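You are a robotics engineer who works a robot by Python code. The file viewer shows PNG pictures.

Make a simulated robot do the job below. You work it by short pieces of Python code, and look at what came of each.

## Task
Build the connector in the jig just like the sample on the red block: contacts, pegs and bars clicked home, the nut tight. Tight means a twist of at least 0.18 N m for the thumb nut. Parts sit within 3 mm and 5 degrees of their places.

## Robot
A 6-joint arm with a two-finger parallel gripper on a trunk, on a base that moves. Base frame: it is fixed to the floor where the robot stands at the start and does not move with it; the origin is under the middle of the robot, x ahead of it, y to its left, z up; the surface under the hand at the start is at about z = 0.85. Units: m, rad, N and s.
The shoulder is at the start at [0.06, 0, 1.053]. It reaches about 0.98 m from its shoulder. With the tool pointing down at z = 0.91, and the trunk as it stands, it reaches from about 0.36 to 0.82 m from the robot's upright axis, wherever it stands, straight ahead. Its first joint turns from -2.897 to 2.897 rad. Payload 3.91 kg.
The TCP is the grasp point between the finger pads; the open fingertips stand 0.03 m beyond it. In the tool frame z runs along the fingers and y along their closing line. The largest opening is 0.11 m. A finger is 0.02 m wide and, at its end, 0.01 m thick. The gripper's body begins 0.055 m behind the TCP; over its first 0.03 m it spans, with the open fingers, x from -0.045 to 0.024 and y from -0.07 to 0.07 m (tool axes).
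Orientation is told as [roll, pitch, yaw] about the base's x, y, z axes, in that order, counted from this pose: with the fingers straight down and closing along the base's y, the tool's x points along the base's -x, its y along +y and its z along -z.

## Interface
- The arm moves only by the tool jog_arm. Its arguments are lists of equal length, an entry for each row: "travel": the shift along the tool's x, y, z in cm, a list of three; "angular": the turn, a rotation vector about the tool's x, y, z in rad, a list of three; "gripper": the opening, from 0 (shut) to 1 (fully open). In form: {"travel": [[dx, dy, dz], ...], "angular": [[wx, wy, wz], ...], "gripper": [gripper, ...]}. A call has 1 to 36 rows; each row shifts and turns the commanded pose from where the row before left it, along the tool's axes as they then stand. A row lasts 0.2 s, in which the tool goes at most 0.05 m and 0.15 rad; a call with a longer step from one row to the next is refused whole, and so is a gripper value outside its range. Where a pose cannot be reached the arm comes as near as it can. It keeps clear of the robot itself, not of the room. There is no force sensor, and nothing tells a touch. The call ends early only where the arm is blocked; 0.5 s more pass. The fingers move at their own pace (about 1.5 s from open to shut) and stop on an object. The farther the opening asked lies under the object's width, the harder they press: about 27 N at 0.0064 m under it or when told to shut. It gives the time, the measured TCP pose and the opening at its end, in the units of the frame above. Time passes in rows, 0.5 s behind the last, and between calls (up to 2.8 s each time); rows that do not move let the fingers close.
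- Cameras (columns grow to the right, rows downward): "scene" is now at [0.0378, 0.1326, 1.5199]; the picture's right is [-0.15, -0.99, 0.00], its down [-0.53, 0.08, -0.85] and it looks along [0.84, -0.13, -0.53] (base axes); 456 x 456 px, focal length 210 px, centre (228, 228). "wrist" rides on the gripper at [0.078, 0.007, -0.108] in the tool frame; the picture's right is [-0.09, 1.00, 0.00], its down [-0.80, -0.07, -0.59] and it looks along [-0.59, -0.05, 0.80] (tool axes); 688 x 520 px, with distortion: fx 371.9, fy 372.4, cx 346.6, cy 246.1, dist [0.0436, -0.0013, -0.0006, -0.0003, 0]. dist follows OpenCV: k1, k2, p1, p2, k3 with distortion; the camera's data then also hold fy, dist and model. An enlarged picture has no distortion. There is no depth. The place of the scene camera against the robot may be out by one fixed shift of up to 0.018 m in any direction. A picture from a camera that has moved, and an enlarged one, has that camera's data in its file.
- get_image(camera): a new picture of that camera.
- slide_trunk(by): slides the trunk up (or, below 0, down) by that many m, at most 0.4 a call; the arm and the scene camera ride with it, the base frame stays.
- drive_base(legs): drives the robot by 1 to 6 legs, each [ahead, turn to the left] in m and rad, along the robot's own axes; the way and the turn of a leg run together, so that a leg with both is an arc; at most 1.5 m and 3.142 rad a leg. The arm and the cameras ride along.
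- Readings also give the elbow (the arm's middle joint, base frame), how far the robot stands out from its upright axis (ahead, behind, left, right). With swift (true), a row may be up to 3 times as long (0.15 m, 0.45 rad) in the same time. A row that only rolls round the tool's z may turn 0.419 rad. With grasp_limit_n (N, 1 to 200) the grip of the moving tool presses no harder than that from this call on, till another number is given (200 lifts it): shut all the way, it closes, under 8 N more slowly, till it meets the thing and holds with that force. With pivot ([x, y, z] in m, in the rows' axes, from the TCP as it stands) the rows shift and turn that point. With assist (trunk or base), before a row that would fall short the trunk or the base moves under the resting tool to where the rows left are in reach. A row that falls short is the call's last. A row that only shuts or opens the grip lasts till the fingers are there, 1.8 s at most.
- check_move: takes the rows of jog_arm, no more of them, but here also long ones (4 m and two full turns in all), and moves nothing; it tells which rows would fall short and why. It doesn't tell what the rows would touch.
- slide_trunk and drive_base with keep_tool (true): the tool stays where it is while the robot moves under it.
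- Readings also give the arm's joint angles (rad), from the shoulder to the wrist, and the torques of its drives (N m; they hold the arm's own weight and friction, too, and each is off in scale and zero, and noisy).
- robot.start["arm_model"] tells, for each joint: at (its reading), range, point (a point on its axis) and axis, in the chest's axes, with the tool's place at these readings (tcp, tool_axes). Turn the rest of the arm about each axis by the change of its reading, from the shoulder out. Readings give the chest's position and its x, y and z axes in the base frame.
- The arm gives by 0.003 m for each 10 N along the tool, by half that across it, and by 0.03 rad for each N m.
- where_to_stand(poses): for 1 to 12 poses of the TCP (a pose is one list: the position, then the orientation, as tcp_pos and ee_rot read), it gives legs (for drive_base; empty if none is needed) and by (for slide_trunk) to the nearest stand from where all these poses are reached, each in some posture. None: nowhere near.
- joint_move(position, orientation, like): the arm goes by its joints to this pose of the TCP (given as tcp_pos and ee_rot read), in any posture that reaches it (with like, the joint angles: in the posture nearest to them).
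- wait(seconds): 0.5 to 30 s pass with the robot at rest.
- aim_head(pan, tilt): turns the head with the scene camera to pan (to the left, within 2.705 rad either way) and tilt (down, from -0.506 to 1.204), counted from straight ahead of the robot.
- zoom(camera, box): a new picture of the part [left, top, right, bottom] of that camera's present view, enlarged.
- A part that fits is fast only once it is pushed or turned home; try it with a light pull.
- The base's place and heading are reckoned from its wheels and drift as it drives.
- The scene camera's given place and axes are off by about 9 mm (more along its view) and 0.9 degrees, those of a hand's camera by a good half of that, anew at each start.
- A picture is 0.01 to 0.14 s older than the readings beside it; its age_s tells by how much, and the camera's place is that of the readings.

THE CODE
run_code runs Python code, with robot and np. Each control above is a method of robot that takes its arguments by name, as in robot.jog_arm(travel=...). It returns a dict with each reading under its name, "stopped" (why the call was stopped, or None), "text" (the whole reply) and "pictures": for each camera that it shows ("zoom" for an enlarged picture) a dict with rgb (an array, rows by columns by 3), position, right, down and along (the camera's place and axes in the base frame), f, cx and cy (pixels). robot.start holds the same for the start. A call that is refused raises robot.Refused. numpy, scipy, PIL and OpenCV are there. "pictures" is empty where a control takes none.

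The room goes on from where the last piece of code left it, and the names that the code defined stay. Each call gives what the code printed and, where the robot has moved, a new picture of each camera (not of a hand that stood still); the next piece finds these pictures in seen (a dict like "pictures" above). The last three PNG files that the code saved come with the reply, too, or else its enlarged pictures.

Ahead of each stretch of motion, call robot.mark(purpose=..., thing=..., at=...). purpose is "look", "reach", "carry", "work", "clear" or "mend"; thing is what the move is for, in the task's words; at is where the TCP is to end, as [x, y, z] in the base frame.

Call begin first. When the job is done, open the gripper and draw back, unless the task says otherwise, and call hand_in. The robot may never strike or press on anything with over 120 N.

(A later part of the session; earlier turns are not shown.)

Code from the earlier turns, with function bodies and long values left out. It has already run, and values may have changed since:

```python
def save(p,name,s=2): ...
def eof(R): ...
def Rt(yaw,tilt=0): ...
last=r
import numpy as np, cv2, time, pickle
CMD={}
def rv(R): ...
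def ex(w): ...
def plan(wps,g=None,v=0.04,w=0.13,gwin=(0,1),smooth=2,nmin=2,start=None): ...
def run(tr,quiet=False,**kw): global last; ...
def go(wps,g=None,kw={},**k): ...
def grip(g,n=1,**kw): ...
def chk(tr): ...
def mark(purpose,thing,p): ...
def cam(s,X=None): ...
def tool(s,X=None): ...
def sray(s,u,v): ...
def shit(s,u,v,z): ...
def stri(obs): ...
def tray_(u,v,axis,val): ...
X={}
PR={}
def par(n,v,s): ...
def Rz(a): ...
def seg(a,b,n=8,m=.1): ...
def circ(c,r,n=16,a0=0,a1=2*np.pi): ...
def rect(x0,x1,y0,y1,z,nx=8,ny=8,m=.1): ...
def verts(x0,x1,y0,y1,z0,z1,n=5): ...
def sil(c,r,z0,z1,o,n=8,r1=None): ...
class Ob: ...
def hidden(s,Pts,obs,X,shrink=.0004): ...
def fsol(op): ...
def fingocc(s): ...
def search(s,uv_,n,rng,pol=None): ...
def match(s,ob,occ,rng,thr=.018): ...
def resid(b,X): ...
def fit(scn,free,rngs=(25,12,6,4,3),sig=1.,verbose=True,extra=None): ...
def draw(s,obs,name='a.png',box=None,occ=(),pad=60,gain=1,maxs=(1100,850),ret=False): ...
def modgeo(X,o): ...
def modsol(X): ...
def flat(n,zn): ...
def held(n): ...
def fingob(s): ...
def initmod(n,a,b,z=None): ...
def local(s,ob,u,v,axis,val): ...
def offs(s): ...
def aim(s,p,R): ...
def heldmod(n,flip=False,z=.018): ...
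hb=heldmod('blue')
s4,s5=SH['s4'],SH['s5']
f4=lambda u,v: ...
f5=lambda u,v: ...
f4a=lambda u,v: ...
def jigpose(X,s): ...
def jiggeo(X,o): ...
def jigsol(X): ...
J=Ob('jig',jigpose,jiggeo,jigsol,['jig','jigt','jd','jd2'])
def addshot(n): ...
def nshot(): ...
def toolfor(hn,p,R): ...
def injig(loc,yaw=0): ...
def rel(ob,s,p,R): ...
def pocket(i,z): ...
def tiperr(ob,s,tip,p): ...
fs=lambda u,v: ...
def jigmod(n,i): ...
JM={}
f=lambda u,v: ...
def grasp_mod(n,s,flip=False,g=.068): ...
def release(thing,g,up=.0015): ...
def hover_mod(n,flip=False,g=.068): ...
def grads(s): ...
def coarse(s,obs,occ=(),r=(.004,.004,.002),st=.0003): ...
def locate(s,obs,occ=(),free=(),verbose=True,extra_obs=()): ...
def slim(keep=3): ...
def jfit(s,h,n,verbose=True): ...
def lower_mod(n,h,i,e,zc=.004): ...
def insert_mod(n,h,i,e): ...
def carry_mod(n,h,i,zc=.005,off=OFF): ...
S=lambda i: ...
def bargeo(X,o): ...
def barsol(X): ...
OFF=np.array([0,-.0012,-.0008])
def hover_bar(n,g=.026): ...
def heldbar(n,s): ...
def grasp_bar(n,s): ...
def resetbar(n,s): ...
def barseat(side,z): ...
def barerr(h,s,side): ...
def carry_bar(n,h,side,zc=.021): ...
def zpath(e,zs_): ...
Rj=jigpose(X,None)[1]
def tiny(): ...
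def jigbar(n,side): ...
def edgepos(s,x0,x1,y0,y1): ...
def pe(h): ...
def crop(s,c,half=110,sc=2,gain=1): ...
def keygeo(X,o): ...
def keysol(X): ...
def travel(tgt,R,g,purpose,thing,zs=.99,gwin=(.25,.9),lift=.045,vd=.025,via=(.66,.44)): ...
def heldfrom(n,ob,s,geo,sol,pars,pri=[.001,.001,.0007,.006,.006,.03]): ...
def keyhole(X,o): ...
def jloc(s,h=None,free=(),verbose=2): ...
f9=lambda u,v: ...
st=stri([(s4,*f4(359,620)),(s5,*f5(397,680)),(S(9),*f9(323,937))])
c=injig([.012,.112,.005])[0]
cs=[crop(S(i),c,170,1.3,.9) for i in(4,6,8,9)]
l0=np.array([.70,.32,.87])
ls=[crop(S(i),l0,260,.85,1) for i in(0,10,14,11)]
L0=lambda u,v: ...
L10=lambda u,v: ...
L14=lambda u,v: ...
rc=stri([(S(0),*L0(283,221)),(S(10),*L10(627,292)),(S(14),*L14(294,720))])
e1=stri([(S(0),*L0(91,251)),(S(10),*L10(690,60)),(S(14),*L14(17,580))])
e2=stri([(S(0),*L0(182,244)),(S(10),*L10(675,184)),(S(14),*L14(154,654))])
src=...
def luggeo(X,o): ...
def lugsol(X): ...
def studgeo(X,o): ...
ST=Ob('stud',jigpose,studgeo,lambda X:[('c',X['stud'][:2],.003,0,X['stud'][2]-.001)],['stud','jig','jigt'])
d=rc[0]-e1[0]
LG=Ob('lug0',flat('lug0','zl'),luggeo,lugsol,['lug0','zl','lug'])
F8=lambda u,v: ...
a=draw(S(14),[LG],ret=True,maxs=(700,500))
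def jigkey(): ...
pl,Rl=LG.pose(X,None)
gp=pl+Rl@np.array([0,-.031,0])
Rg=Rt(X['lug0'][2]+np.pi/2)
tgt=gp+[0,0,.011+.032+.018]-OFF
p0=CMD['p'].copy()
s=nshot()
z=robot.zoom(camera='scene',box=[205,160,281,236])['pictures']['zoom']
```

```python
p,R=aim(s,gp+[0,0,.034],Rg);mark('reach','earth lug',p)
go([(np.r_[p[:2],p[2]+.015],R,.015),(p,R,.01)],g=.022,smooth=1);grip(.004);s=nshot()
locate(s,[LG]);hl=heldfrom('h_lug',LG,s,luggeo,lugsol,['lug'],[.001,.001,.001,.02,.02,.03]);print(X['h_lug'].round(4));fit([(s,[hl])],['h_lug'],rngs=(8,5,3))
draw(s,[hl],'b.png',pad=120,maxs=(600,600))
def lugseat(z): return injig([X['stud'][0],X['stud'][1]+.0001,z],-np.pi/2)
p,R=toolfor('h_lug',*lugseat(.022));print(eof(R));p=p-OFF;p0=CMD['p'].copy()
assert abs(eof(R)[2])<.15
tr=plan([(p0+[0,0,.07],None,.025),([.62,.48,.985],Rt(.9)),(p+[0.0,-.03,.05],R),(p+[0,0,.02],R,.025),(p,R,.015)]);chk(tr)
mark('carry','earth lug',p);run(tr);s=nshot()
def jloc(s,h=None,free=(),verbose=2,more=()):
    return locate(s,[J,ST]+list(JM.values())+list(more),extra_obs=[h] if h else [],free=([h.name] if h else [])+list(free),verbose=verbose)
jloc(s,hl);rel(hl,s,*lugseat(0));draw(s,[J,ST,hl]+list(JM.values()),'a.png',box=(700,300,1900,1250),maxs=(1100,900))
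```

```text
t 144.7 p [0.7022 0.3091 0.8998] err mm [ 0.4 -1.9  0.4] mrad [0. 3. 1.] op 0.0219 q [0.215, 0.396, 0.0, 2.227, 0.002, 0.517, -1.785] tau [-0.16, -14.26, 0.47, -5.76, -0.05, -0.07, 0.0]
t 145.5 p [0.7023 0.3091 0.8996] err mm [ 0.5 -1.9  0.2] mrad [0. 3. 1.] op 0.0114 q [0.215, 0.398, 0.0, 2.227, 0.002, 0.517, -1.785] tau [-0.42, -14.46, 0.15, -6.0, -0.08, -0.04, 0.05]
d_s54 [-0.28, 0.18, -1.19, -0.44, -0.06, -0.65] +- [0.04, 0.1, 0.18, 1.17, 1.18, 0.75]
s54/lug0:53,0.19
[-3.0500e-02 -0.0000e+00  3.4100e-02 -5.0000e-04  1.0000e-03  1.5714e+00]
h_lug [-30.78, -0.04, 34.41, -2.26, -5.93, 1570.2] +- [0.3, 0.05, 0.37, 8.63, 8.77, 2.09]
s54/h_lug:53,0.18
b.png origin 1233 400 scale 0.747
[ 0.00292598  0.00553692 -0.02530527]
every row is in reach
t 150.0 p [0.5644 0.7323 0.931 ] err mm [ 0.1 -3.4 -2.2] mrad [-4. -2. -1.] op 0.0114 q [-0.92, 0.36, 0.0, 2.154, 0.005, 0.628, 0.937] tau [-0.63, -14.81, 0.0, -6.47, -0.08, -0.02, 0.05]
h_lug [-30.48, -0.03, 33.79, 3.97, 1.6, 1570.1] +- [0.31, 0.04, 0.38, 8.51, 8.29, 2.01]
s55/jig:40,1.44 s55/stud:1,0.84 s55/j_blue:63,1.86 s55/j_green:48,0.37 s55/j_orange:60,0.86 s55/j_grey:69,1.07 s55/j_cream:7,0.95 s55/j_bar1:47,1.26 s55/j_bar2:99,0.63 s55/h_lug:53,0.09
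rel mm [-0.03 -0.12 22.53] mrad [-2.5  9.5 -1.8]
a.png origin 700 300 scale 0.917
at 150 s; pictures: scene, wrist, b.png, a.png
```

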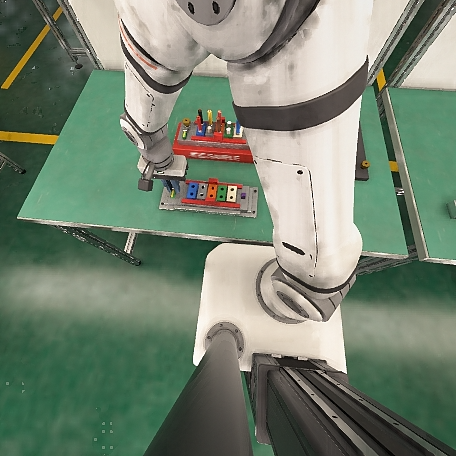

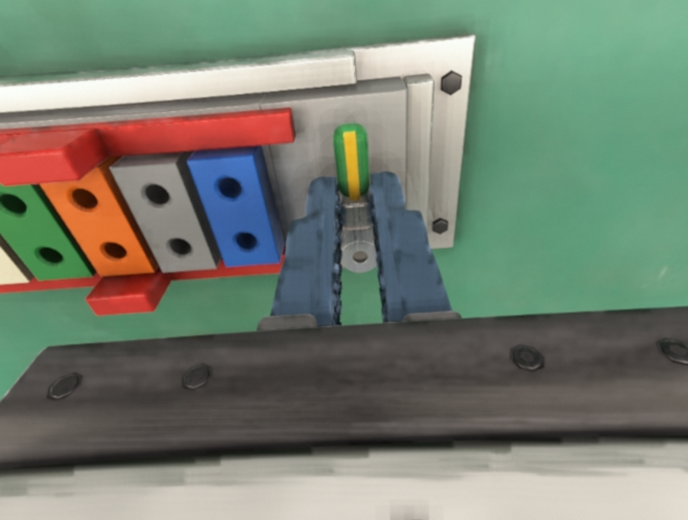

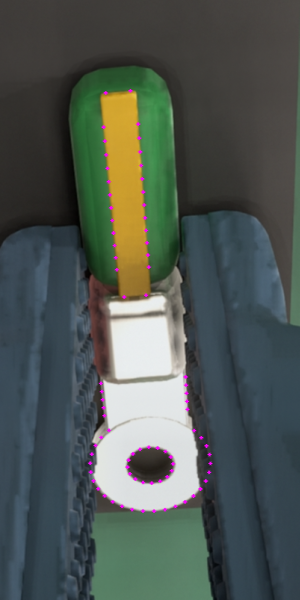

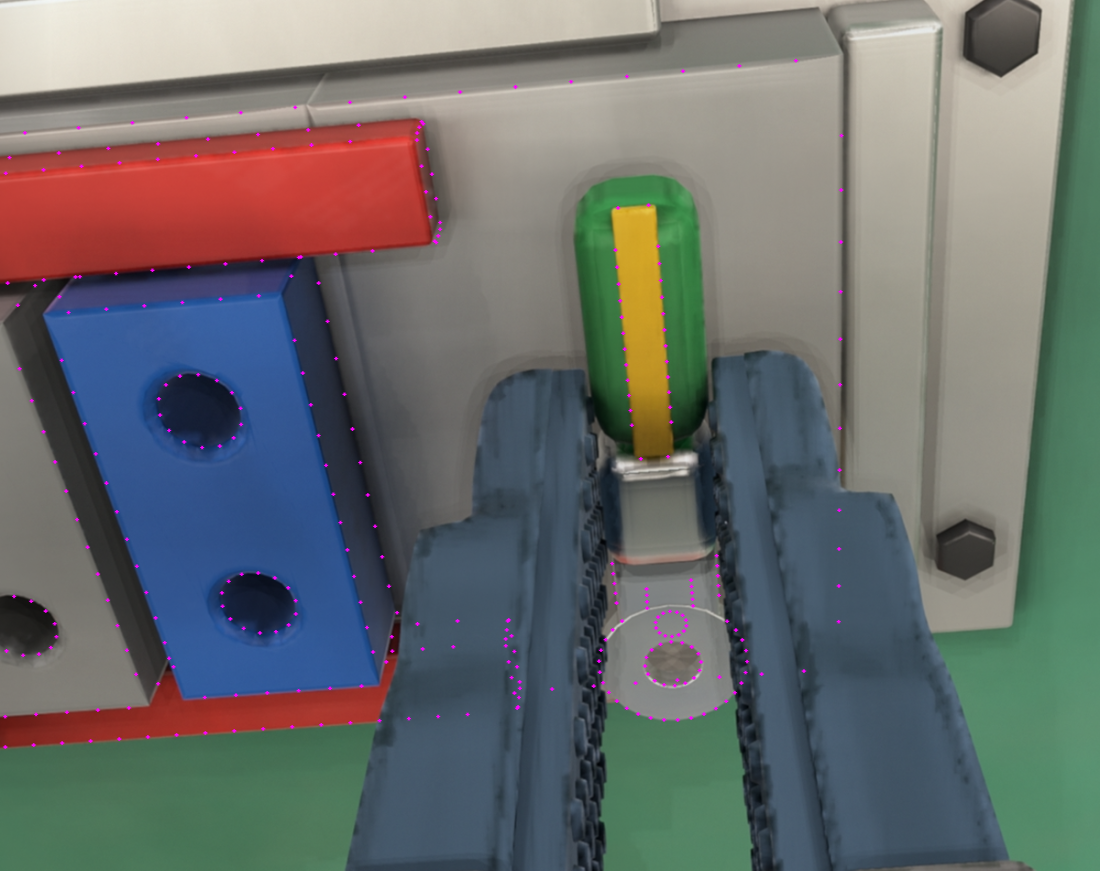

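```python
JF=['j_blue','j_grey','j_orange','j_green','j_cream','j_bar1','j_bar2']
jloc(s,hl,free=JF);e,w=rel(hl,s,*lugseat(0));e=Rj@e
seatcmd=CMD['p']-e;R_=CMD['R'];g=CMD['g']
mark('carry','earth lug',seatcmd)
run([(seatcmd+[0,0,z],R_,g) for z in(.020,.017,.0145,.012)])
s=nshot();jloc(s,hl,free=JF,verbose=False);e,w=rel(hl,s,*lugseat(0))
b,o2=crop(s,hl.pose(X,s)[0],130,2.5,1.1);save(b,'a.png',1)
```

```text
h_lug [-30.48, -0.03, 33.79, 3.96, 1.61, 1570.1] +- [0.31, 0.04, 0.38, 8.51, 8.29, 2.01]
j_blue [-0.68, 60.48, 16.18, 1.68, -3.97, 1.58] +- [0.1, 0.08, 0.19, 3.7, 2.73, 1.59]
j_grey [-0.17, 29.9, 16.29, 0.66, -2.91, 0.86] +- [0.1, 0.11, 0.19, 2.95, 2.59, 1.81]
j_orange [-0.62, -0.08, 16.19, -1.99, -1.21, 2.42] +- [0.12, 0.17, 0.21, 2.71, 2.75, 2.32]
j_green [-0.51, -29.61, 16.11, 0.72, -0.55, 1.82] +- [0.14, 0.22, 0.22, 2.64, 2.95, 3.1]
j_cream [-0.04, -60.16, 16.12, 0.11, 0.08, 0.01] +- [0.22, 0.31, 0.24, 4.92, 4.72, 8.2]
j_bar1 [34.17, -0.48, 0.99, -6.98, 3.27, -6.0] +- [0.38, 0.47, 0.46, 5.33, 2.73, 4.47]
j_bar2 [-34.05, 0.33, 0.73, 10.74, 16.3, 3.43] +- [0.07, 0.1, 0.21, 4.96, 1.95, 1.64]
s55/jig:40,0.46 s55/stud:1,0.43 s55/j_blue:63,0.20 s55/j_green:48,0.16 s55/j_orange:61,0.29 s55/j_grey:68,0.24 s55/j_cream:7,0.02 s55/j_bar1:54,0.48 s55/j_bar2:104,0.63 s55/h_lug:53,0.09
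rel mm [-0.26 -0.27 22.57] mrad [-0.8  5.7 -0.2]
t 151.1 p [0.5643 0.7337 0.9209] err mm [-0.3 -2.4 -1.8] mrad [-6. -1. -2.] op 0.0114 q [-0.922, 0.384, 0.0, 2.157, 0.005, 0.606, 0.937] tau [0.1, -14.9, 0.4, -7.43, -0.27, -0.46, 0.03]
rel mm [-0.34  0.3  11.98] mrad [-2.   0.5 -2.1]
at 151 s; pictures: scene, wrist, a.png
```

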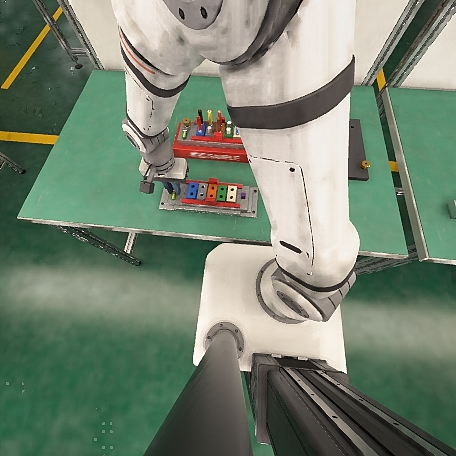

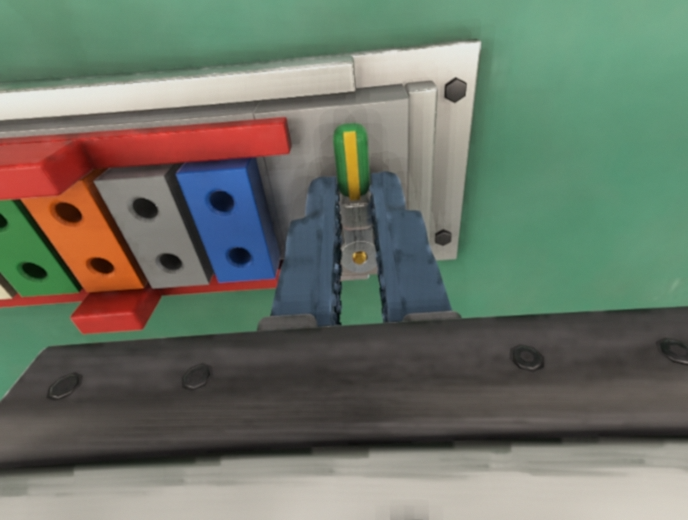

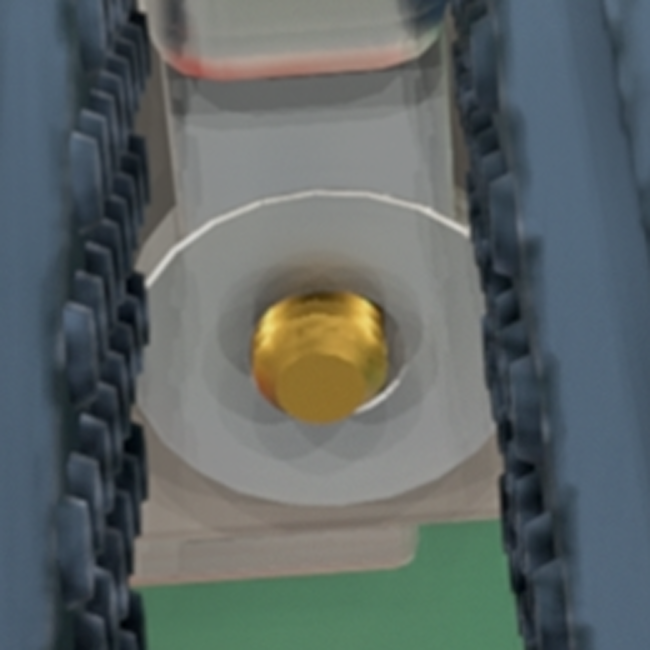

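```python
seatcmd=CMD['p']-Rj@e
mark('carry','earth lug',seatcmd)
run([(seatcmd+[0,0,z],R_,g) for z in(.009,.006,.003,.001,-.0003)])
s=nshot();jloc(s,hl,free=JF,verbose=False);e,w=rel(hl,s,*lugseat(0))
b,o2=crop(s,hl.pose(X,s)[0]-[.01,0,0],200,1.6,1.1);save(b,'a.png',1)
n0=np.array([.729,.143,.878]);cs=[crop(S(i),n0,150,1.5,1) for i in(0,14,19,24)];print([c[1] for c in cs])
save(np.vstack([np.hstack([c[0] for c in cs[:2]]),np.hstack([c[0] for c in cs[2:]])]),'b.png',1)
```

```text
t 152.2 p [0.5642 0.7349 0.9109] err mm [-0.7 -0.9  0.5] mrad [-4. -2. -1.] op 0.0114 q [-0.92, 0.403, 0.0, 2.161, 0.005, 0.579, 0.935] tau [0.92, -12.66, 0.17, -6.62, -0.28, -0.46, 0.05]
rel mm [-0.35  0.35  2.34] mrad [-3.8  1.2 -0.1]
[(1516, 591), (660, 34), (881, 927), (723, 388)]
at 152 s; pictures: scene, wrist, a.png, b.png
```

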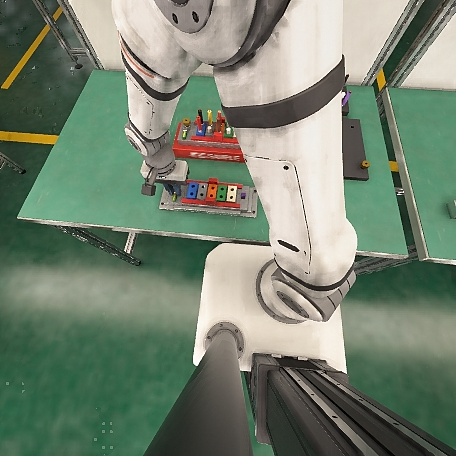

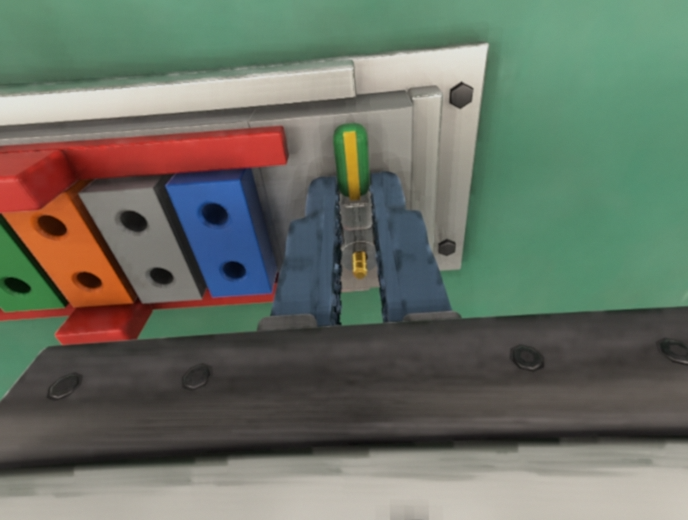

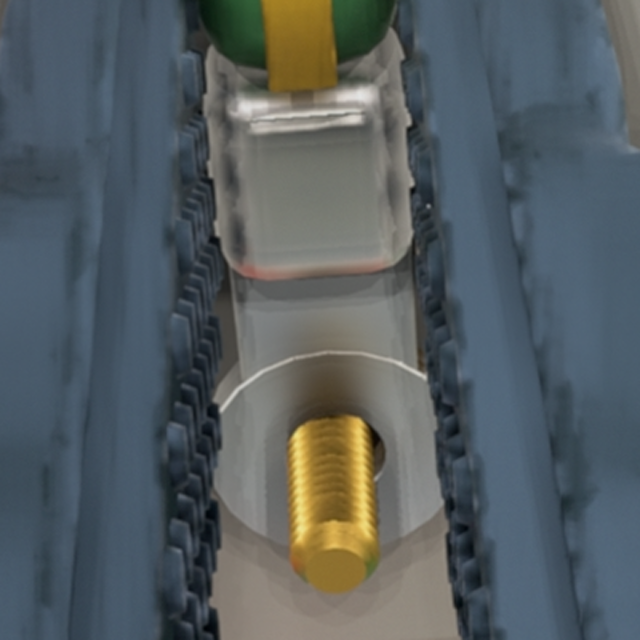

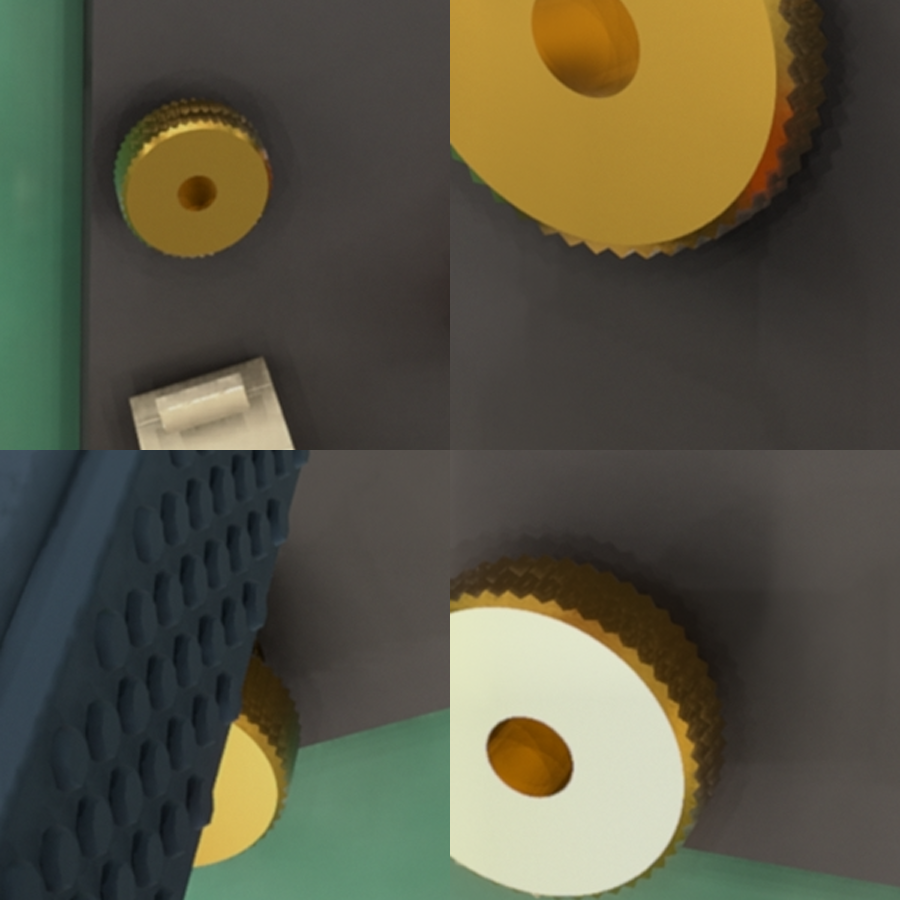

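```python
mark('clear','earth lug',CMD['p']+[0,0,.03])
p=CMD['p']+[0,-.0005,.001]
run([(p,R_,g),(p,R_,.022),(p+[0,0,.01],R_,.026),(p+[0,0,.028],R_,.032)])
s=nshot()
par('j_lug',[X['stud'][0],X['stud'][1],0,0,0,0],[.0005,.0005,.002,.05,.05,.05])
JM['lug']=Ob('j_lug',lambda X,s:(lambda pR:(pR[0]+pR[1]@X['j_lug'][:3],pR[1]@ex(X['j_lug'][3:])@Rz(-np.pi/2)))(jigpose(X,s)),luggeo,lugsol,['j_lug','jig','jigt','lug'])
jloc(s,free=JF+['j_lug','stud']);draw(s,[J,ST]+list(JM.values()),'a.png',box=(900,250,1900,1100),maxs=(900,800))
nc=stri([(S(0),1516+197/1.5,591+192/1.5),(S(24),723+80/1.5,388+306/1.5),(S(14),660+136/1.5,34+42/1.5)]);print(nc)
def nutgeo(X,o):
    rt,ri,Hn,ro=X['nut'];return [circ((0,0,Hn),rt,36),circ((0,0,Hn),ri,16)]
def nutsol(X): return [('c',(0,0),.0125,X['nut'][2]-.011,X['nut'][2]-.0008),('c',(0,0),.007,0,X['nut'][2]-.001)]
par('nut',[.012,.003,nc[0][2]-.865,.013],.003);par('nut0',[nc[0][0],nc[0][1],0],[.003,.003,1e-5])
NT=Ob('nut0',flat('nut0','zl'),nutgeo,nutsol,['nut0','zl','nut'])
fit([(S(i),[NT]) for i in(0,14,24)],['nut','nut0'],rngs=(8,5,3));draw(S(24),[NT],'b.png',maxs=(400,400))
```

```text
t 153.7 p [0.5667 0.7348 0.9394] err mm [ 1.8 -0.5  0. ] mrad [-4. -2. -1.] op 0.0322 q [-0.918, 0.349, 0.0, 2.143, 0.005, 0.651, 0.935] tau [-0.17, -14.3, 0.07, -7.15, -0.02, 0.1, 0.04]
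j_blue [-0.62, 60.45, 16.3, 0.3, -3.56, -0.2] +- [0.1, 0.09, 0.21, 4.0, 3.53, 1.96]
j_grey [-0.14, 29.84, 16.41, -0.89, -3.01, -1.01] +- [0.09, 0.11, 0.19, 3.04, 2.64, 1.88]
j_orange [-0.64, -0.15, 16.31, -4.16, -1.57, 0.63] +- [0.12, 0.17, 0.21, 2.82, 2.82, 2.36]
j_green [-0.59, -29.75, 16.22, -0.95, -1.7, 0.64] +- [0.12, 0.21, 0.22, 2.65, 2.96, 3.06]
j_cream [-0.09, -60.4, 16.2, 0.39, -0.09, -0.66] +- [0.21, 0.29, 0.24, 4.88, 4.62, 7.23]
j_bar1 [34.41, -1.33, 0.65, -0.35, 8.85, -1.94] +- [0.27, 0.32, 0.35, 4.16, 2.63, 3.42]
j_bar2 [-34.08, 0.33, 0.82, 10.21, 15.69, 1.65] +- [0.07, 0.1, 0.23, 5.22, 1.94, 1.65]
j_lug [20.09, 112.53, 1.73, -3.22, -7.37, -0.8] +- [0.25, 0.05, 0.38, 9.49, 5.34, 2.13]
stud [20.21, 112.09, 15.59, 1.97, 2.68, 5.0, 7.5, 5.0] +- [1.15, 0.06, 1.64, 0.05, 0.05, 2.0, 2.0, 2.0]
s58/jig:45,0.49 s58/stud:30,0.26 s58/j_blue:46,0.21 s58/j_green:53,0.17 s58/j_orange:61,0.28 s58/j_grey:69,0.20 s58/j_cream:9,0.01 s58/j_bar1:57,0.28 s58/j_bar2:106,0.63 s58/j_lug:72,0.21
a.png origin 900 250 scale 0.9
(array([0.7191, 0.1368, 0.884 ]), [0.7, 0.4, 1.9])
nut [12.01, 3.32, 19.07, 13.0] +- [0.02, 0.02, 0.05, 3.0]
nut0 [719.0, 136.75, -0.0] +- [0.02, 0.02, 0.01]
s0/nut0:50,0.32 s14/nut0:31,0.33 s24/nut0:52,0.11
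b.png origin 611 432 scale 1.223
at 154 s; pictures: scene, wrist, a.png, b.png
```

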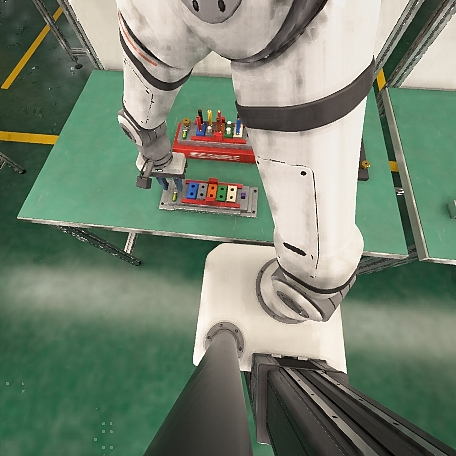

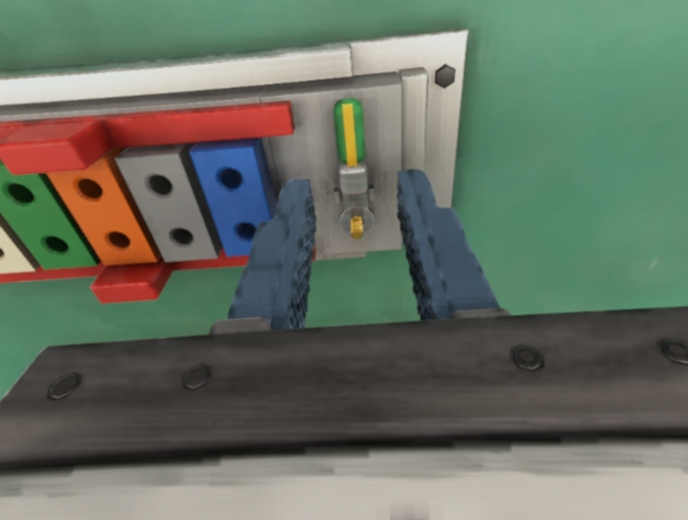

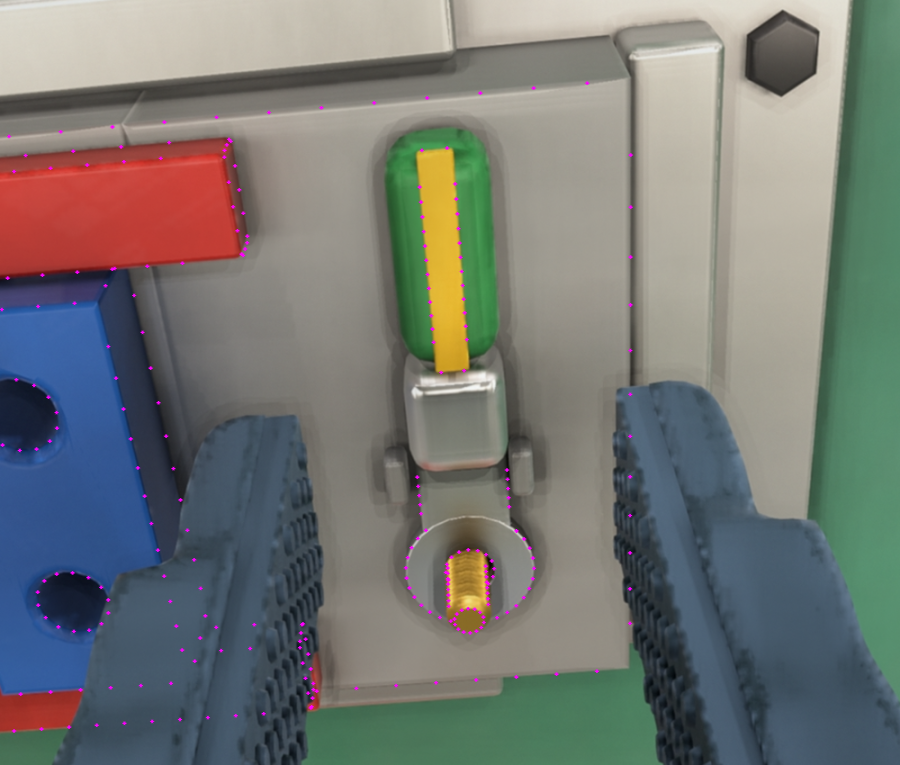

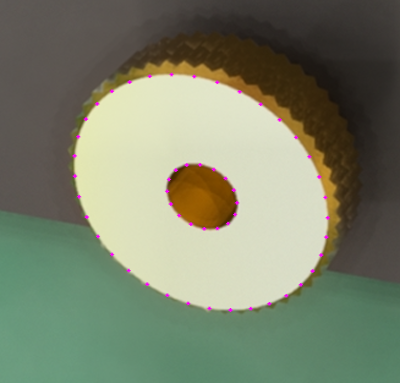

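```python
X['stud'][:5]=[.02,.1121,.0162,.00196,.00293]
pn,_=NT.pose(X,None);tgt=pn+[0,0,.019+.032+.018]-OFF;p0=CMD['p'].copy()
tr=plan([(p0+[0.01,-.02,.045],Rt(.1),.03),([.63,.45,.99],Rt(.85)),(tgt+[-.01,.03,.03],Rt(1.6)),(tgt,None,.02)],g=.04);chk(tr)
mark('reach','thumb nut',tgt);run(tr);s=nshot();locate(s,[NT]);draw(s,[NT],'a.png',pad=120,maxs=(600,600));slim()
```

```text
every row is in reach
t 158.4 p [0.7181 0.1354 0.9339] err mm [-0.9 -2.5 -0.9] mrad [ 0. -1.  4.] op 0.0399 q [0.559, 0.473, 0.0, 1.95, 0.002, 0.717, -2.169] tau [-1.06, -16.66, 0.6, -7.6, -0.1, 0.1, 0.03]
d_s59 [0.95, -0.34, -0.71, -0.07, -0.13, -0.0] +- [0.06, 0.12, 0.22, 1.19, 1.19, 1.2]
s59/nut0:52,0.07
a.png origin 1183 481 scale 1.302
at 158 s; pictures: scene, wrist, a.png
```

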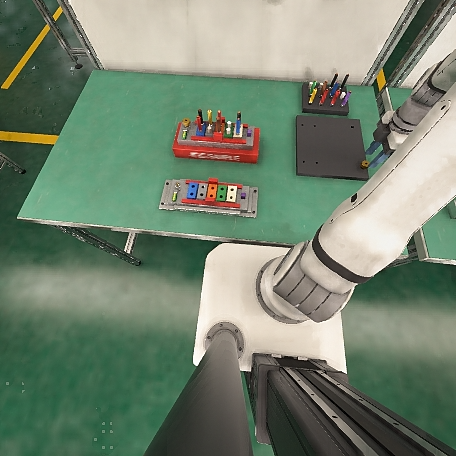

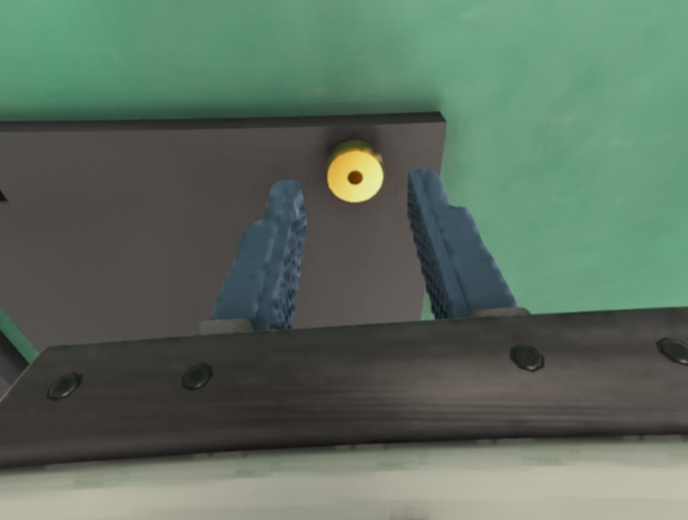

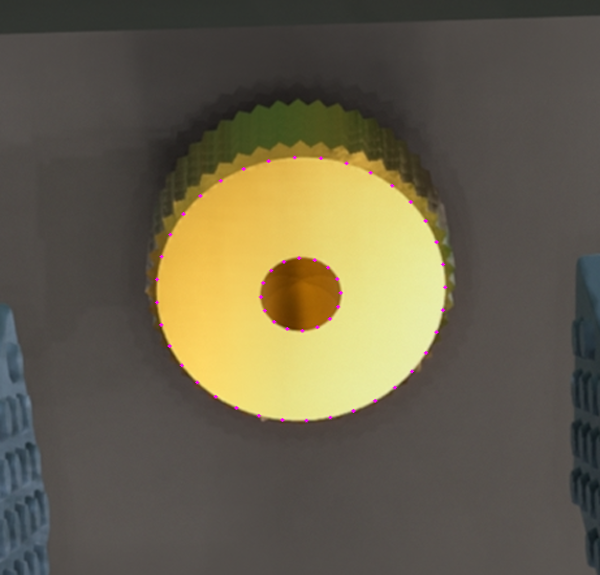

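```python
Hn=X['nut'][2]
p,R=aim(s,pn+[0,0,Hn+.023],Rt(1.6));mark('reach','thumb nut',p)
go([(np.r_[p[:2],p[2]+.015],R,.015),(p,R,.01)],g=.037,smooth=1);grip(.017);s=nshot()
locate(s,[NT]);hn=heldfrom('h_nut',NT,s,nutgeo,nutsol,['nut'],[.001,.001,.001,.01,.01,1e-5]);print(X['h_nut'].round(4))
X['h_nut'][3:]=rv(tool(s)[1].T@Rt(1.6));PR['h_nut'][0][3:]=X['h_nut'][3:]
fit([(s,[hn])],['h_nut'],rngs=(8,5,3))
def nutseat(z,yaw): 
    p,R=injig([X['stud'][0],X['stud'][1],z]);return p,Rz(yaw)
R=Rt(3.72);p=nutseat(.021,0)[0]-R@X['h_nut'][:3]-np.array([0,-.001,-.001]);p0=CMD['p'].copy()
tr=plan([(p0+[0,0,.05],None,.025),([.63,.40,.99],Rt(2.45)),(p+[0,-.04,.045],Rt(3.6)),(p+[0,0,.02],R,.025),(p,R,.015)]);print(len(tr));chk(tr)
mark('carry','thumb nut',p);run(tr);s=nshot()
jloc(s,hn,free=JF);e=tiperr(hn,s,[0,0,0],nutseat(0,0)[0]);draw(s,[J,ST,hn]+list(JM.values()),'a.png',box=(600,300,2200,1350),maxs=(1100,900))
```

```text
t 159.7 p [0.7182 0.136  0.9084] err mm [-0.5 -2.5  0.1] mrad [2. 2. 3.] op 0.0371 q [0.56, 0.517, 0.0, 1.963, 0.002, 0.661, -2.164] tau [-0.31, -17.52, 0.25, -6.64, 0.0, -0.04, 0.05]
t 160.9 p [0.7184 0.1359 0.9082] err mm [-0.2 -2.6 -0.1] mrad [2. 2. 3.] op 0.0251 q [0.56, 0.517, 0.0, 1.963, 0.002, 0.661, -2.164] tau [-0.76, -16.77, 0.29, -7.27, -0.06, -0.03, 0.04]
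d_s60 [-0.5, 0.31, -0.24, 0.12, 0.07, 0.0] +- [0.04, 0.1, 0.18, 1.18, 1.18, 1.2]
s60/nut0:52,0.17
[-3.0000e-04 -1.0000e-04  4.3600e-02  9.0000e-04  2.0000e-04  1.5966e+00]
h_nut [-0.22, -0.07, 43.49, 1.36, 3.66, -3.42] +- [0.22, 0.1, 0.24, 5.57, 5.41, 0.01]
s60/h_nut:52,0.10
24
every row is in reach
t 166.0 p [0.5962 0.7342 0.9397] err mm [ 1.  -0.7 -1.6] mrad [-5.  4. -6.] op 0.0251 q [-0.866, 0.382, 0.0, 2.082, 0.0, 0.681, -2.855] tau [-0.22, -15.24, 0.32, -6.88, 0.01, -0.11, 0.06]
h_nut [-0.4, -0.13, 43.72, 3.83, 4.17, -3.42] +- [0.23, 0.11, 0.26, 5.97, 5.6, 0.01]
j_blue [0.06, 60.54, 16.2, -1.08, 1.31, 1.33] +- [0.11, 0.15, 0.22, 4.4, 3.89, 4.59]
j_grey [0.68, 29.82, 16.1, -1.56, -0.21, 2.51] +- [0.11, 0.25, 0.25, 4.02, 4.3, 4.84]
j_orange [0.16, -0.15, 16.02, -3.46, 0.1, 0.16] +- [0.13, 0.26, 0.24, 3.28, 4.31, 5.06]
j_green [0.24, -29.68, 15.95, 0.42, -0.92, 2.43] +- [0.11, 0.31, 0.24, 3.72, 4.33, 6.51]
j_cream [0.76, -60.16, 16.04, -0.09, 0.52, 1.66] +- [0.15, 0.38, 0.25, 4.94, 4.73, 7.9]
j_bar1 [34.46, 0.27, 0.79, 3.22, -3.45, 1.05] +- [0.08, 0.19, 0.25, 1.74, 2.02, 0.75]
j_bar2 [-33.86, -0.03, 1.21, 1.83, 0.01, 4.45] +- [0.73, 0.4, 0.89, 7.24, 8.56, 5.47]
s61/jig:51,0.48 s61/j_blue:16,0.27 s61/j_green:25,0.26 s61/j_orange:30,0.28 s61/j_grey:26,0.28 s61/j_cream:6,0.20 s61/j_bar1:108,0.83 s61/j_bar2:30,1.26 s61/j_lug:23,1.63 s61/h_nut:52,0.30
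tip err mm [ 1.03  1.23 21.05]
a.png origin 600 300 scale 0.688
at 166 s; pictures: scene, wrist, a.png
```

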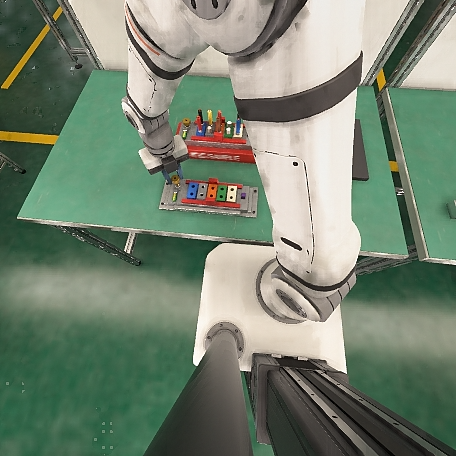

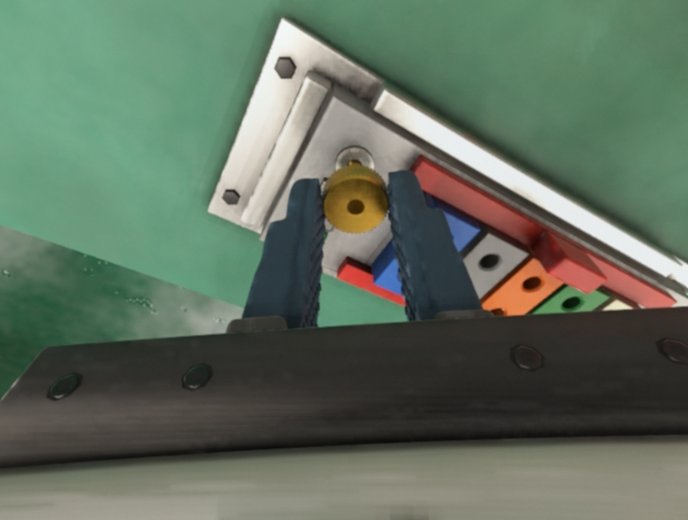

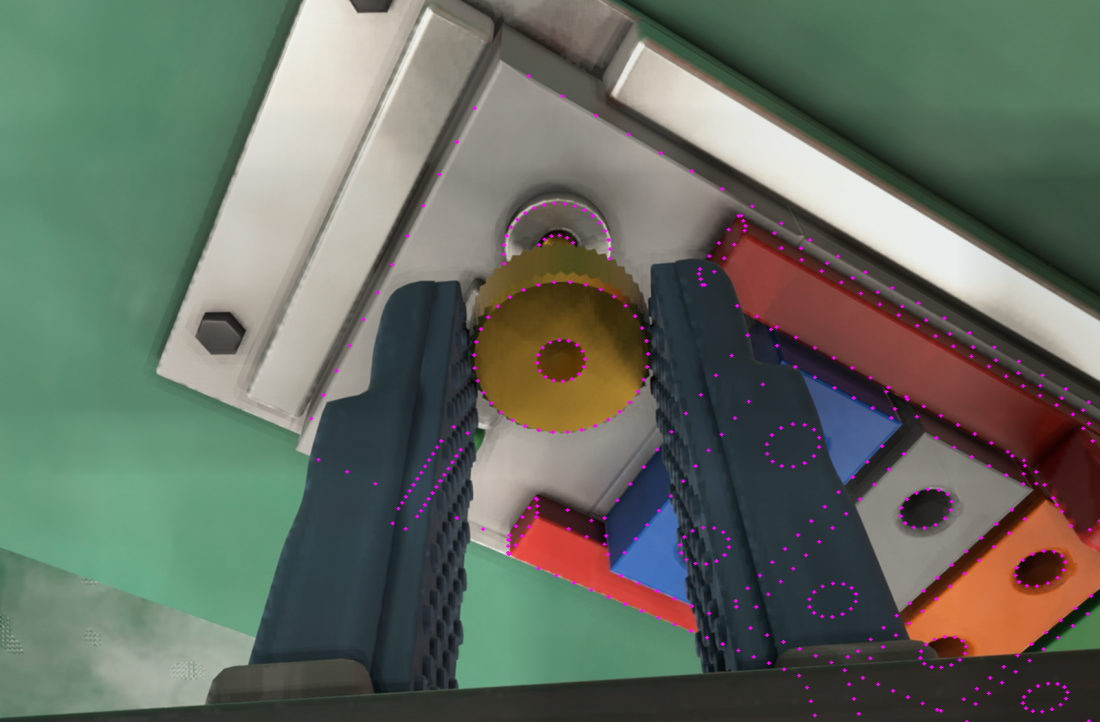

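```python
for k,x in zip(('blue','grey','orange','green','cream'),(-.0003,.00027,-.00025,-.0002,.00033)):
    X['j_'+k][0]=x;PR['j_'+k]=(np.r_[X['j_'+k][:2],.0161,0,0,0],np.array([.00015,.00015,.0001,.003,.003,.004]))
jloc(s,hn,free=JF+['j_lug']);e=tiperr(hn,s,[0,0,0],nutseat(0,0)[0])
seatcmd=CMD['p']-e;R_=CMD['R'];g=CMD['g']
mark('carry','thumb nut',seatcmd+[0,0,.011])
run([(seatcmd+[0,0,z],R_,g) for z in(.0195,.017,.015,.013,.011)])
s=nshot();jloc(s,hn,free=JF,verbose=False);e=tiperr(hn,s,[0,0,0],nutseat(0,0)[0]);print(X['h_nut'].round(4))
z=robot.zoom(camera='scene',box=[145,150,221,226])['pictures']['zoom'];save(z['rgb'][60:330,50:320].copy(),'b.png',2.5)
```

```text
h_nut [-0.4, -0.13, 43.72, 3.84, 4.17, -3.42] +- [0.24, 0.11, 0.26, 5.97, 5.6, 0.01]
j_blue [0.03, 60.47, 16.06, -0.83, -0.62, -0.36] +- [0.09, 0.08, 0.09, 2.83, 2.64, 2.98]
j_grey [0.73, 29.73, 16.06, -1.04, 0.77, -0.05] +- [0.06, 0.1, 0.09, 2.74, 2.79, 3.23]
j_orange [0.14, -0.2, 16.06, -2.5, 0.16, -1.52] +- [0.07, 0.1, 0.09, 2.42, 2.73, 3.26]
j_green [0.17, -29.73, 16.05, -0.05, -0.0, 0.22] +- [0.06, 0.12, 0.09, 2.61, 2.77, 3.57]
j_cream [0.46, -60.19, 16.1, 0.1, 0.37, -1.97] +- [0.09, 0.14, 0.09, 2.96, 2.84, 3.45]
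j_bar1 [33.99, -0.83, -0.09, -0.64, 2.75, -0.53] +- [0.07, 0.19, 0.21, 1.76, 1.94, 0.74]
j_bar2 [-34.28, -0.44, 0.23, 1.52, -8.59, 8.54] +- [0.75, 0.4, 0.9, 6.89, 8.81, 5.15]
j_lug [20.05, 111.97, -0.19, -5.72, 12.24, 0.02] +- [0.28, 0.2, 0.78, 30.5, 32.86, 50.0]
s61/jig:51,0.51 s61/j_blue:16,0.33 s61/j_green:25,0.38 s61/j_orange:30,0.43 s61/j_grey:26,0.45 s61/j_cream:6,0.92 s61/j_bar1:127,0.77 s61/j_bar2:30,0.81 s61/j_lug:26,0.71 s61/h_nut:52,0.30
tip err mm [ 1.41  1.26 21.18]
t 167.3 p [0.5948 0.7335 0.9297] err mm [ 1.1 -0.  -1.5] mrad [-3. -2. -5.] op 0.0251 q [-0.867, 0.396, 0.0, 2.098, -0.002, 0.649, -2.85] tau [-1.42, -15.02, -0.09, -6.12, 0.22, 0.46, 0.04]
tip err mm [-1.000e-02 -2.000e-02  1.051e+01]
[-0.0005 -0.0001  0.0439  0.0012  0.0034 -0.0034]
at 167 s; pictures: scene, wrist, b.png
```

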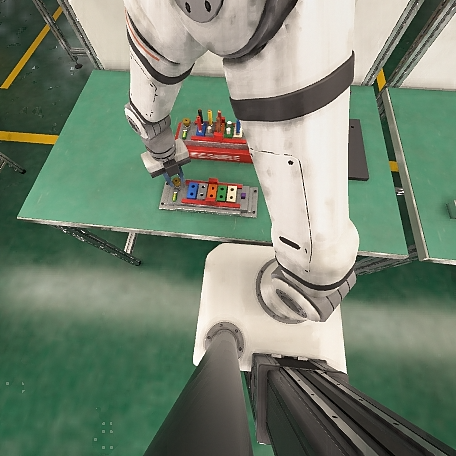

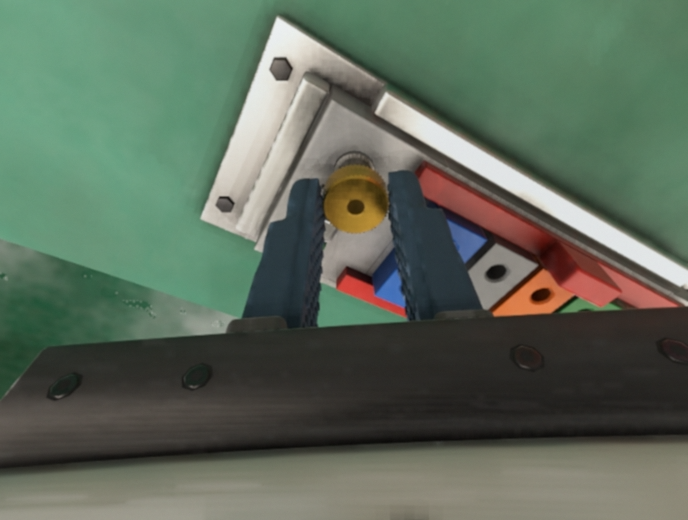

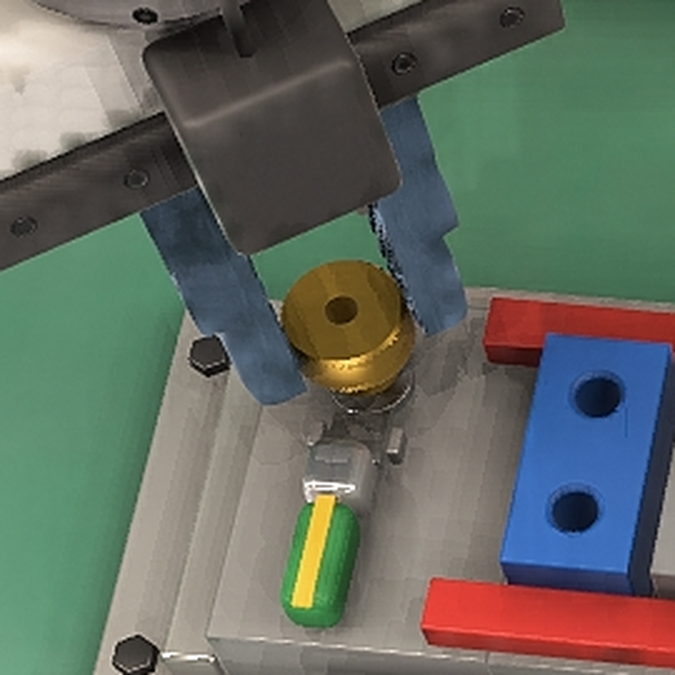

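```python
seatcmd=seatcmd+np.array([.0004,0,0])
mark('carry','thumb nut',seatcmd+[0,0,.0065])
run([(seatcmd+[0,0,z],R_,g) for z in(.009,.0075,.0065)])
s=nshot();jloc(s,hn,free=JF,verbose=False);e=tiperr(hn,s,[0,0,0],nutseat(0,0)[0]);print(X['h_nut'].round(4),(offs(s)[0]*1e3).round(1),(rv(offs(s)[1])*1e3).round(1));tiny()
```

```text
t 168.0 p [0.5947 0.7335 0.9274] err mm [ 0.6 -0.1  0.7] mrad [ 0.  4. -6.] op 0.0251 q [-0.866, 0.401, 0.0, 2.1, 0.003, 0.642, -2.857] tau [0.65, -12.09, 0.15, -4.32, -0.32, 0.31, 0.05]
tip err mm [0.65 0.29 8.43]
[-0.0004 -0.0001  0.0439  0.0007  0.004  -0.0034] [1.9 0.6 1.5] [ 1.4  3.2 -6.9]
at 168 s; pictures: scene, wrist, t.png
```

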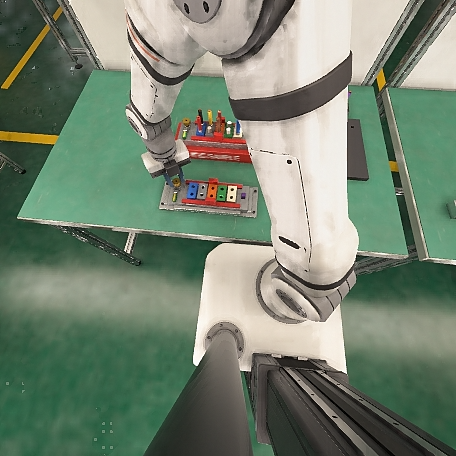

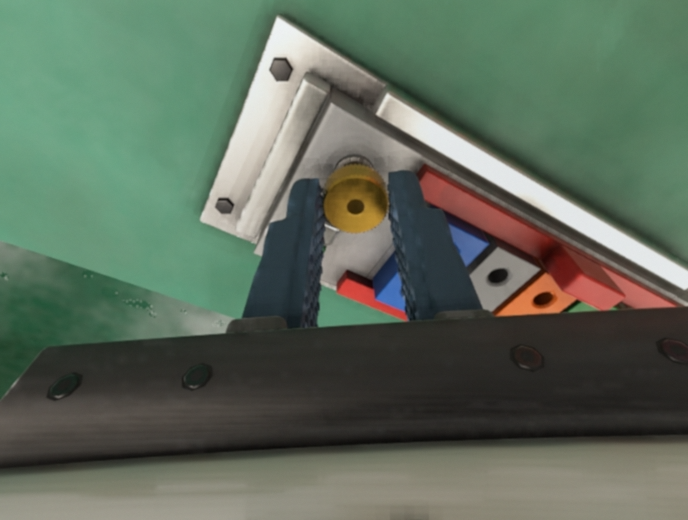

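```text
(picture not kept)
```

```python
def roll(a,g=None,step=.4,**kw):
    n=int(np.ceil(abs(a)/step));w=np.r_[.5,np.ones(max(n-1,0)),.5] if n>2 else np.ones(n);w=np.cumsum(w)/w.sum()
    return [(CMD['p'].copy(),CMD['R']@ex([0,0,a*k]),CMD['g'] if g is None else g) for k in w]
stud=nutseat(0,0)[0];print(CMD['p']-stud,eof(CMD['R']))
p=np.r_[stud[:2]-[.0004,-.0008],CMD['p'][2]-.0005]
tr=[(p,CMD['R'],g)]+[(p,R,g) for _,R,_ in roll(5.75)];chk(tr)
mark('work','thumb nut',p);run(tr)
s=nshot();jloc(s,hn,free=JF,verbose=False);e=tiperr(hn,s,[0,0,0],stud);print(X['h_nut'].round(4),(offs(s)[0]*1e3).round(1),(rv(offs(s)[1])*1e3).round(1))
draw(s,[J,ST,hn]+list(JM.values()),'a.png',box=(600,300,2200,1350),maxs=(900,700))
```

```text
[-0.00078024 -0.00021149  0.05081077] [ 0.          0.         -2.56318531]
every row is in reach
t 171.8 p [0.5936 0.7335 0.9264] err mm [-1.  -1.   0.2] mrad [-1.  3. -1.] op 0.0251 q [-0.867, 0.403, 0.0, 2.1, 0.002, 0.641, 2.89] tau [-0.41, -13.79, 0.31, -6.13, -0.02, 0.11, 0.05]
tip err mm [0.3  0.29 7.47]
[-0.0002 -0.      0.0436 -0.0015  0.0045 -0.0034] [ 1.  -0.3  0.8] [0.1 4.8 1.3]
a.png origin 600 300 scale 0.562
at 172 s; pictures: scene, wrist, a.png
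```

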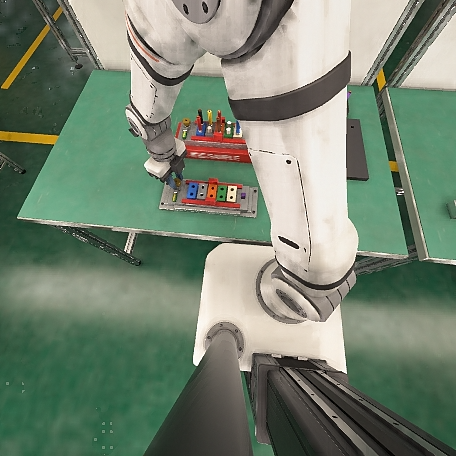

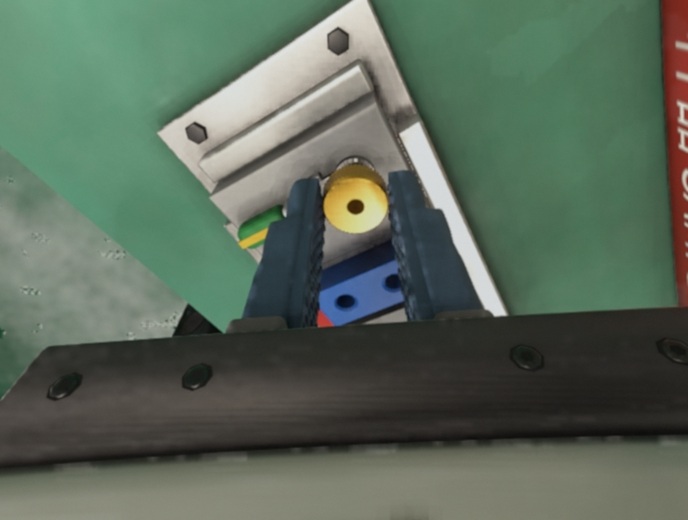

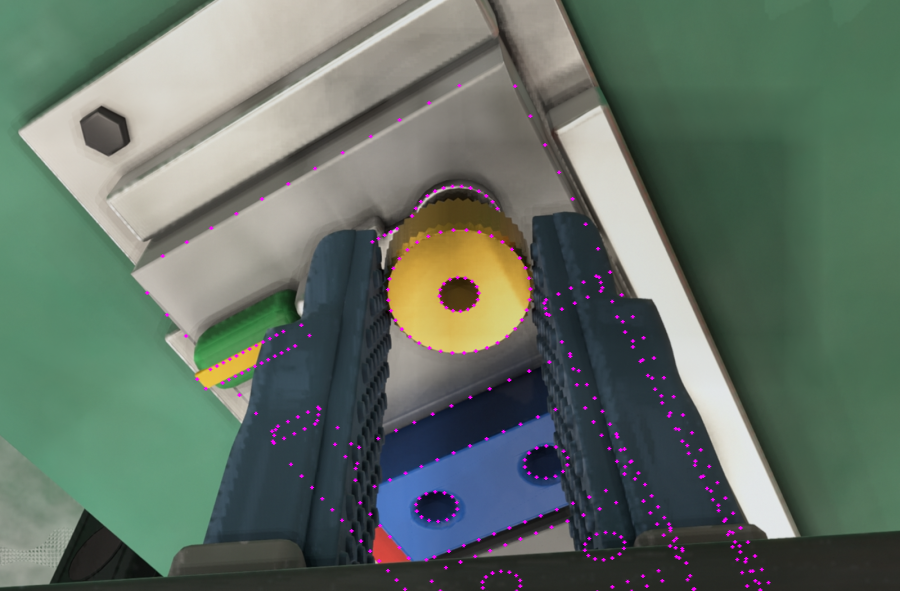

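```python
def regrip(zn):
    p=np.r_[CMD['p'][:2],stud[2]+zn+Hn+.0243+.001]
    mark('work','thumb nut',p)
    q7=last['joint angles'][6];back=-(q7+2.87)
    run([(p,CMD['R'],CMD['g']),(p,CMD['R'],.034)]+[(p,R,.034) for _,R,_ in roll(back,step=.41)],quiet=True)
    run([(p,CMD['R'],.017)],quiet=True)
def nutz(show_=False):
    s=nshot();PR['h_nut'][0][:]=X['h_nut'];PR['h_nut'][1][:3]=.002;X['h_nut'][:3]=tool(s)[1].T@(stud+[0,0,ZN[-1]]-tool(s)[0]) if False else X['h_nut'][:3]
    d=coarse(s,[hn],r=(.002,.002,.002));X['h_nut'][:3]+=tool(s)[1].T@d
    jloc(s,hn,free=JF,verbose=False);e=tiperr(hn,s,[0,0,0],stud);ZN.append(e[2]);print('held',X['h_nut'][:3].round(4),'off',(offs(s)[0]*1e3).round(1));slim()
    if show_: draw(s,[J,ST,hn]+list(JM.values()),'a.png',box=(900,400,1900,1200),maxs=(600,600))
    return s
def stroke(a,feed=.001):
    p=CMD['p']-[0,0,feed]
    run(([(p,CMD['R'],CMD['g'])] if feed else [])+[(p,R,CMD['g']) for _,R,_ in roll(a)])
ZN=[e[2]]
regrip(ZN[-1]);stroke(5.75);s=nutz(True)
```

```text
t 180.6 p [0.5938 0.7339 0.9251] err mm [-0.7 -0.7 -1.6] mrad [-0.  1. -4.] op 0.0251 q [-0.869, 0.407, 0.0, 2.1, -0.002, 0.639, 2.885] tau [-0.92, -14.62, -0.08, -6.93, -0.1, 0.0, 0.03]
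tip err mm [0.45 0.38 6.79]
held [-0.0004 -0.      0.0432] off [ 1.1 -0.  -0.9]
a.png origin 900 400 scale 0.6
at 181 s; pictures: scene, wrist, a.png
```

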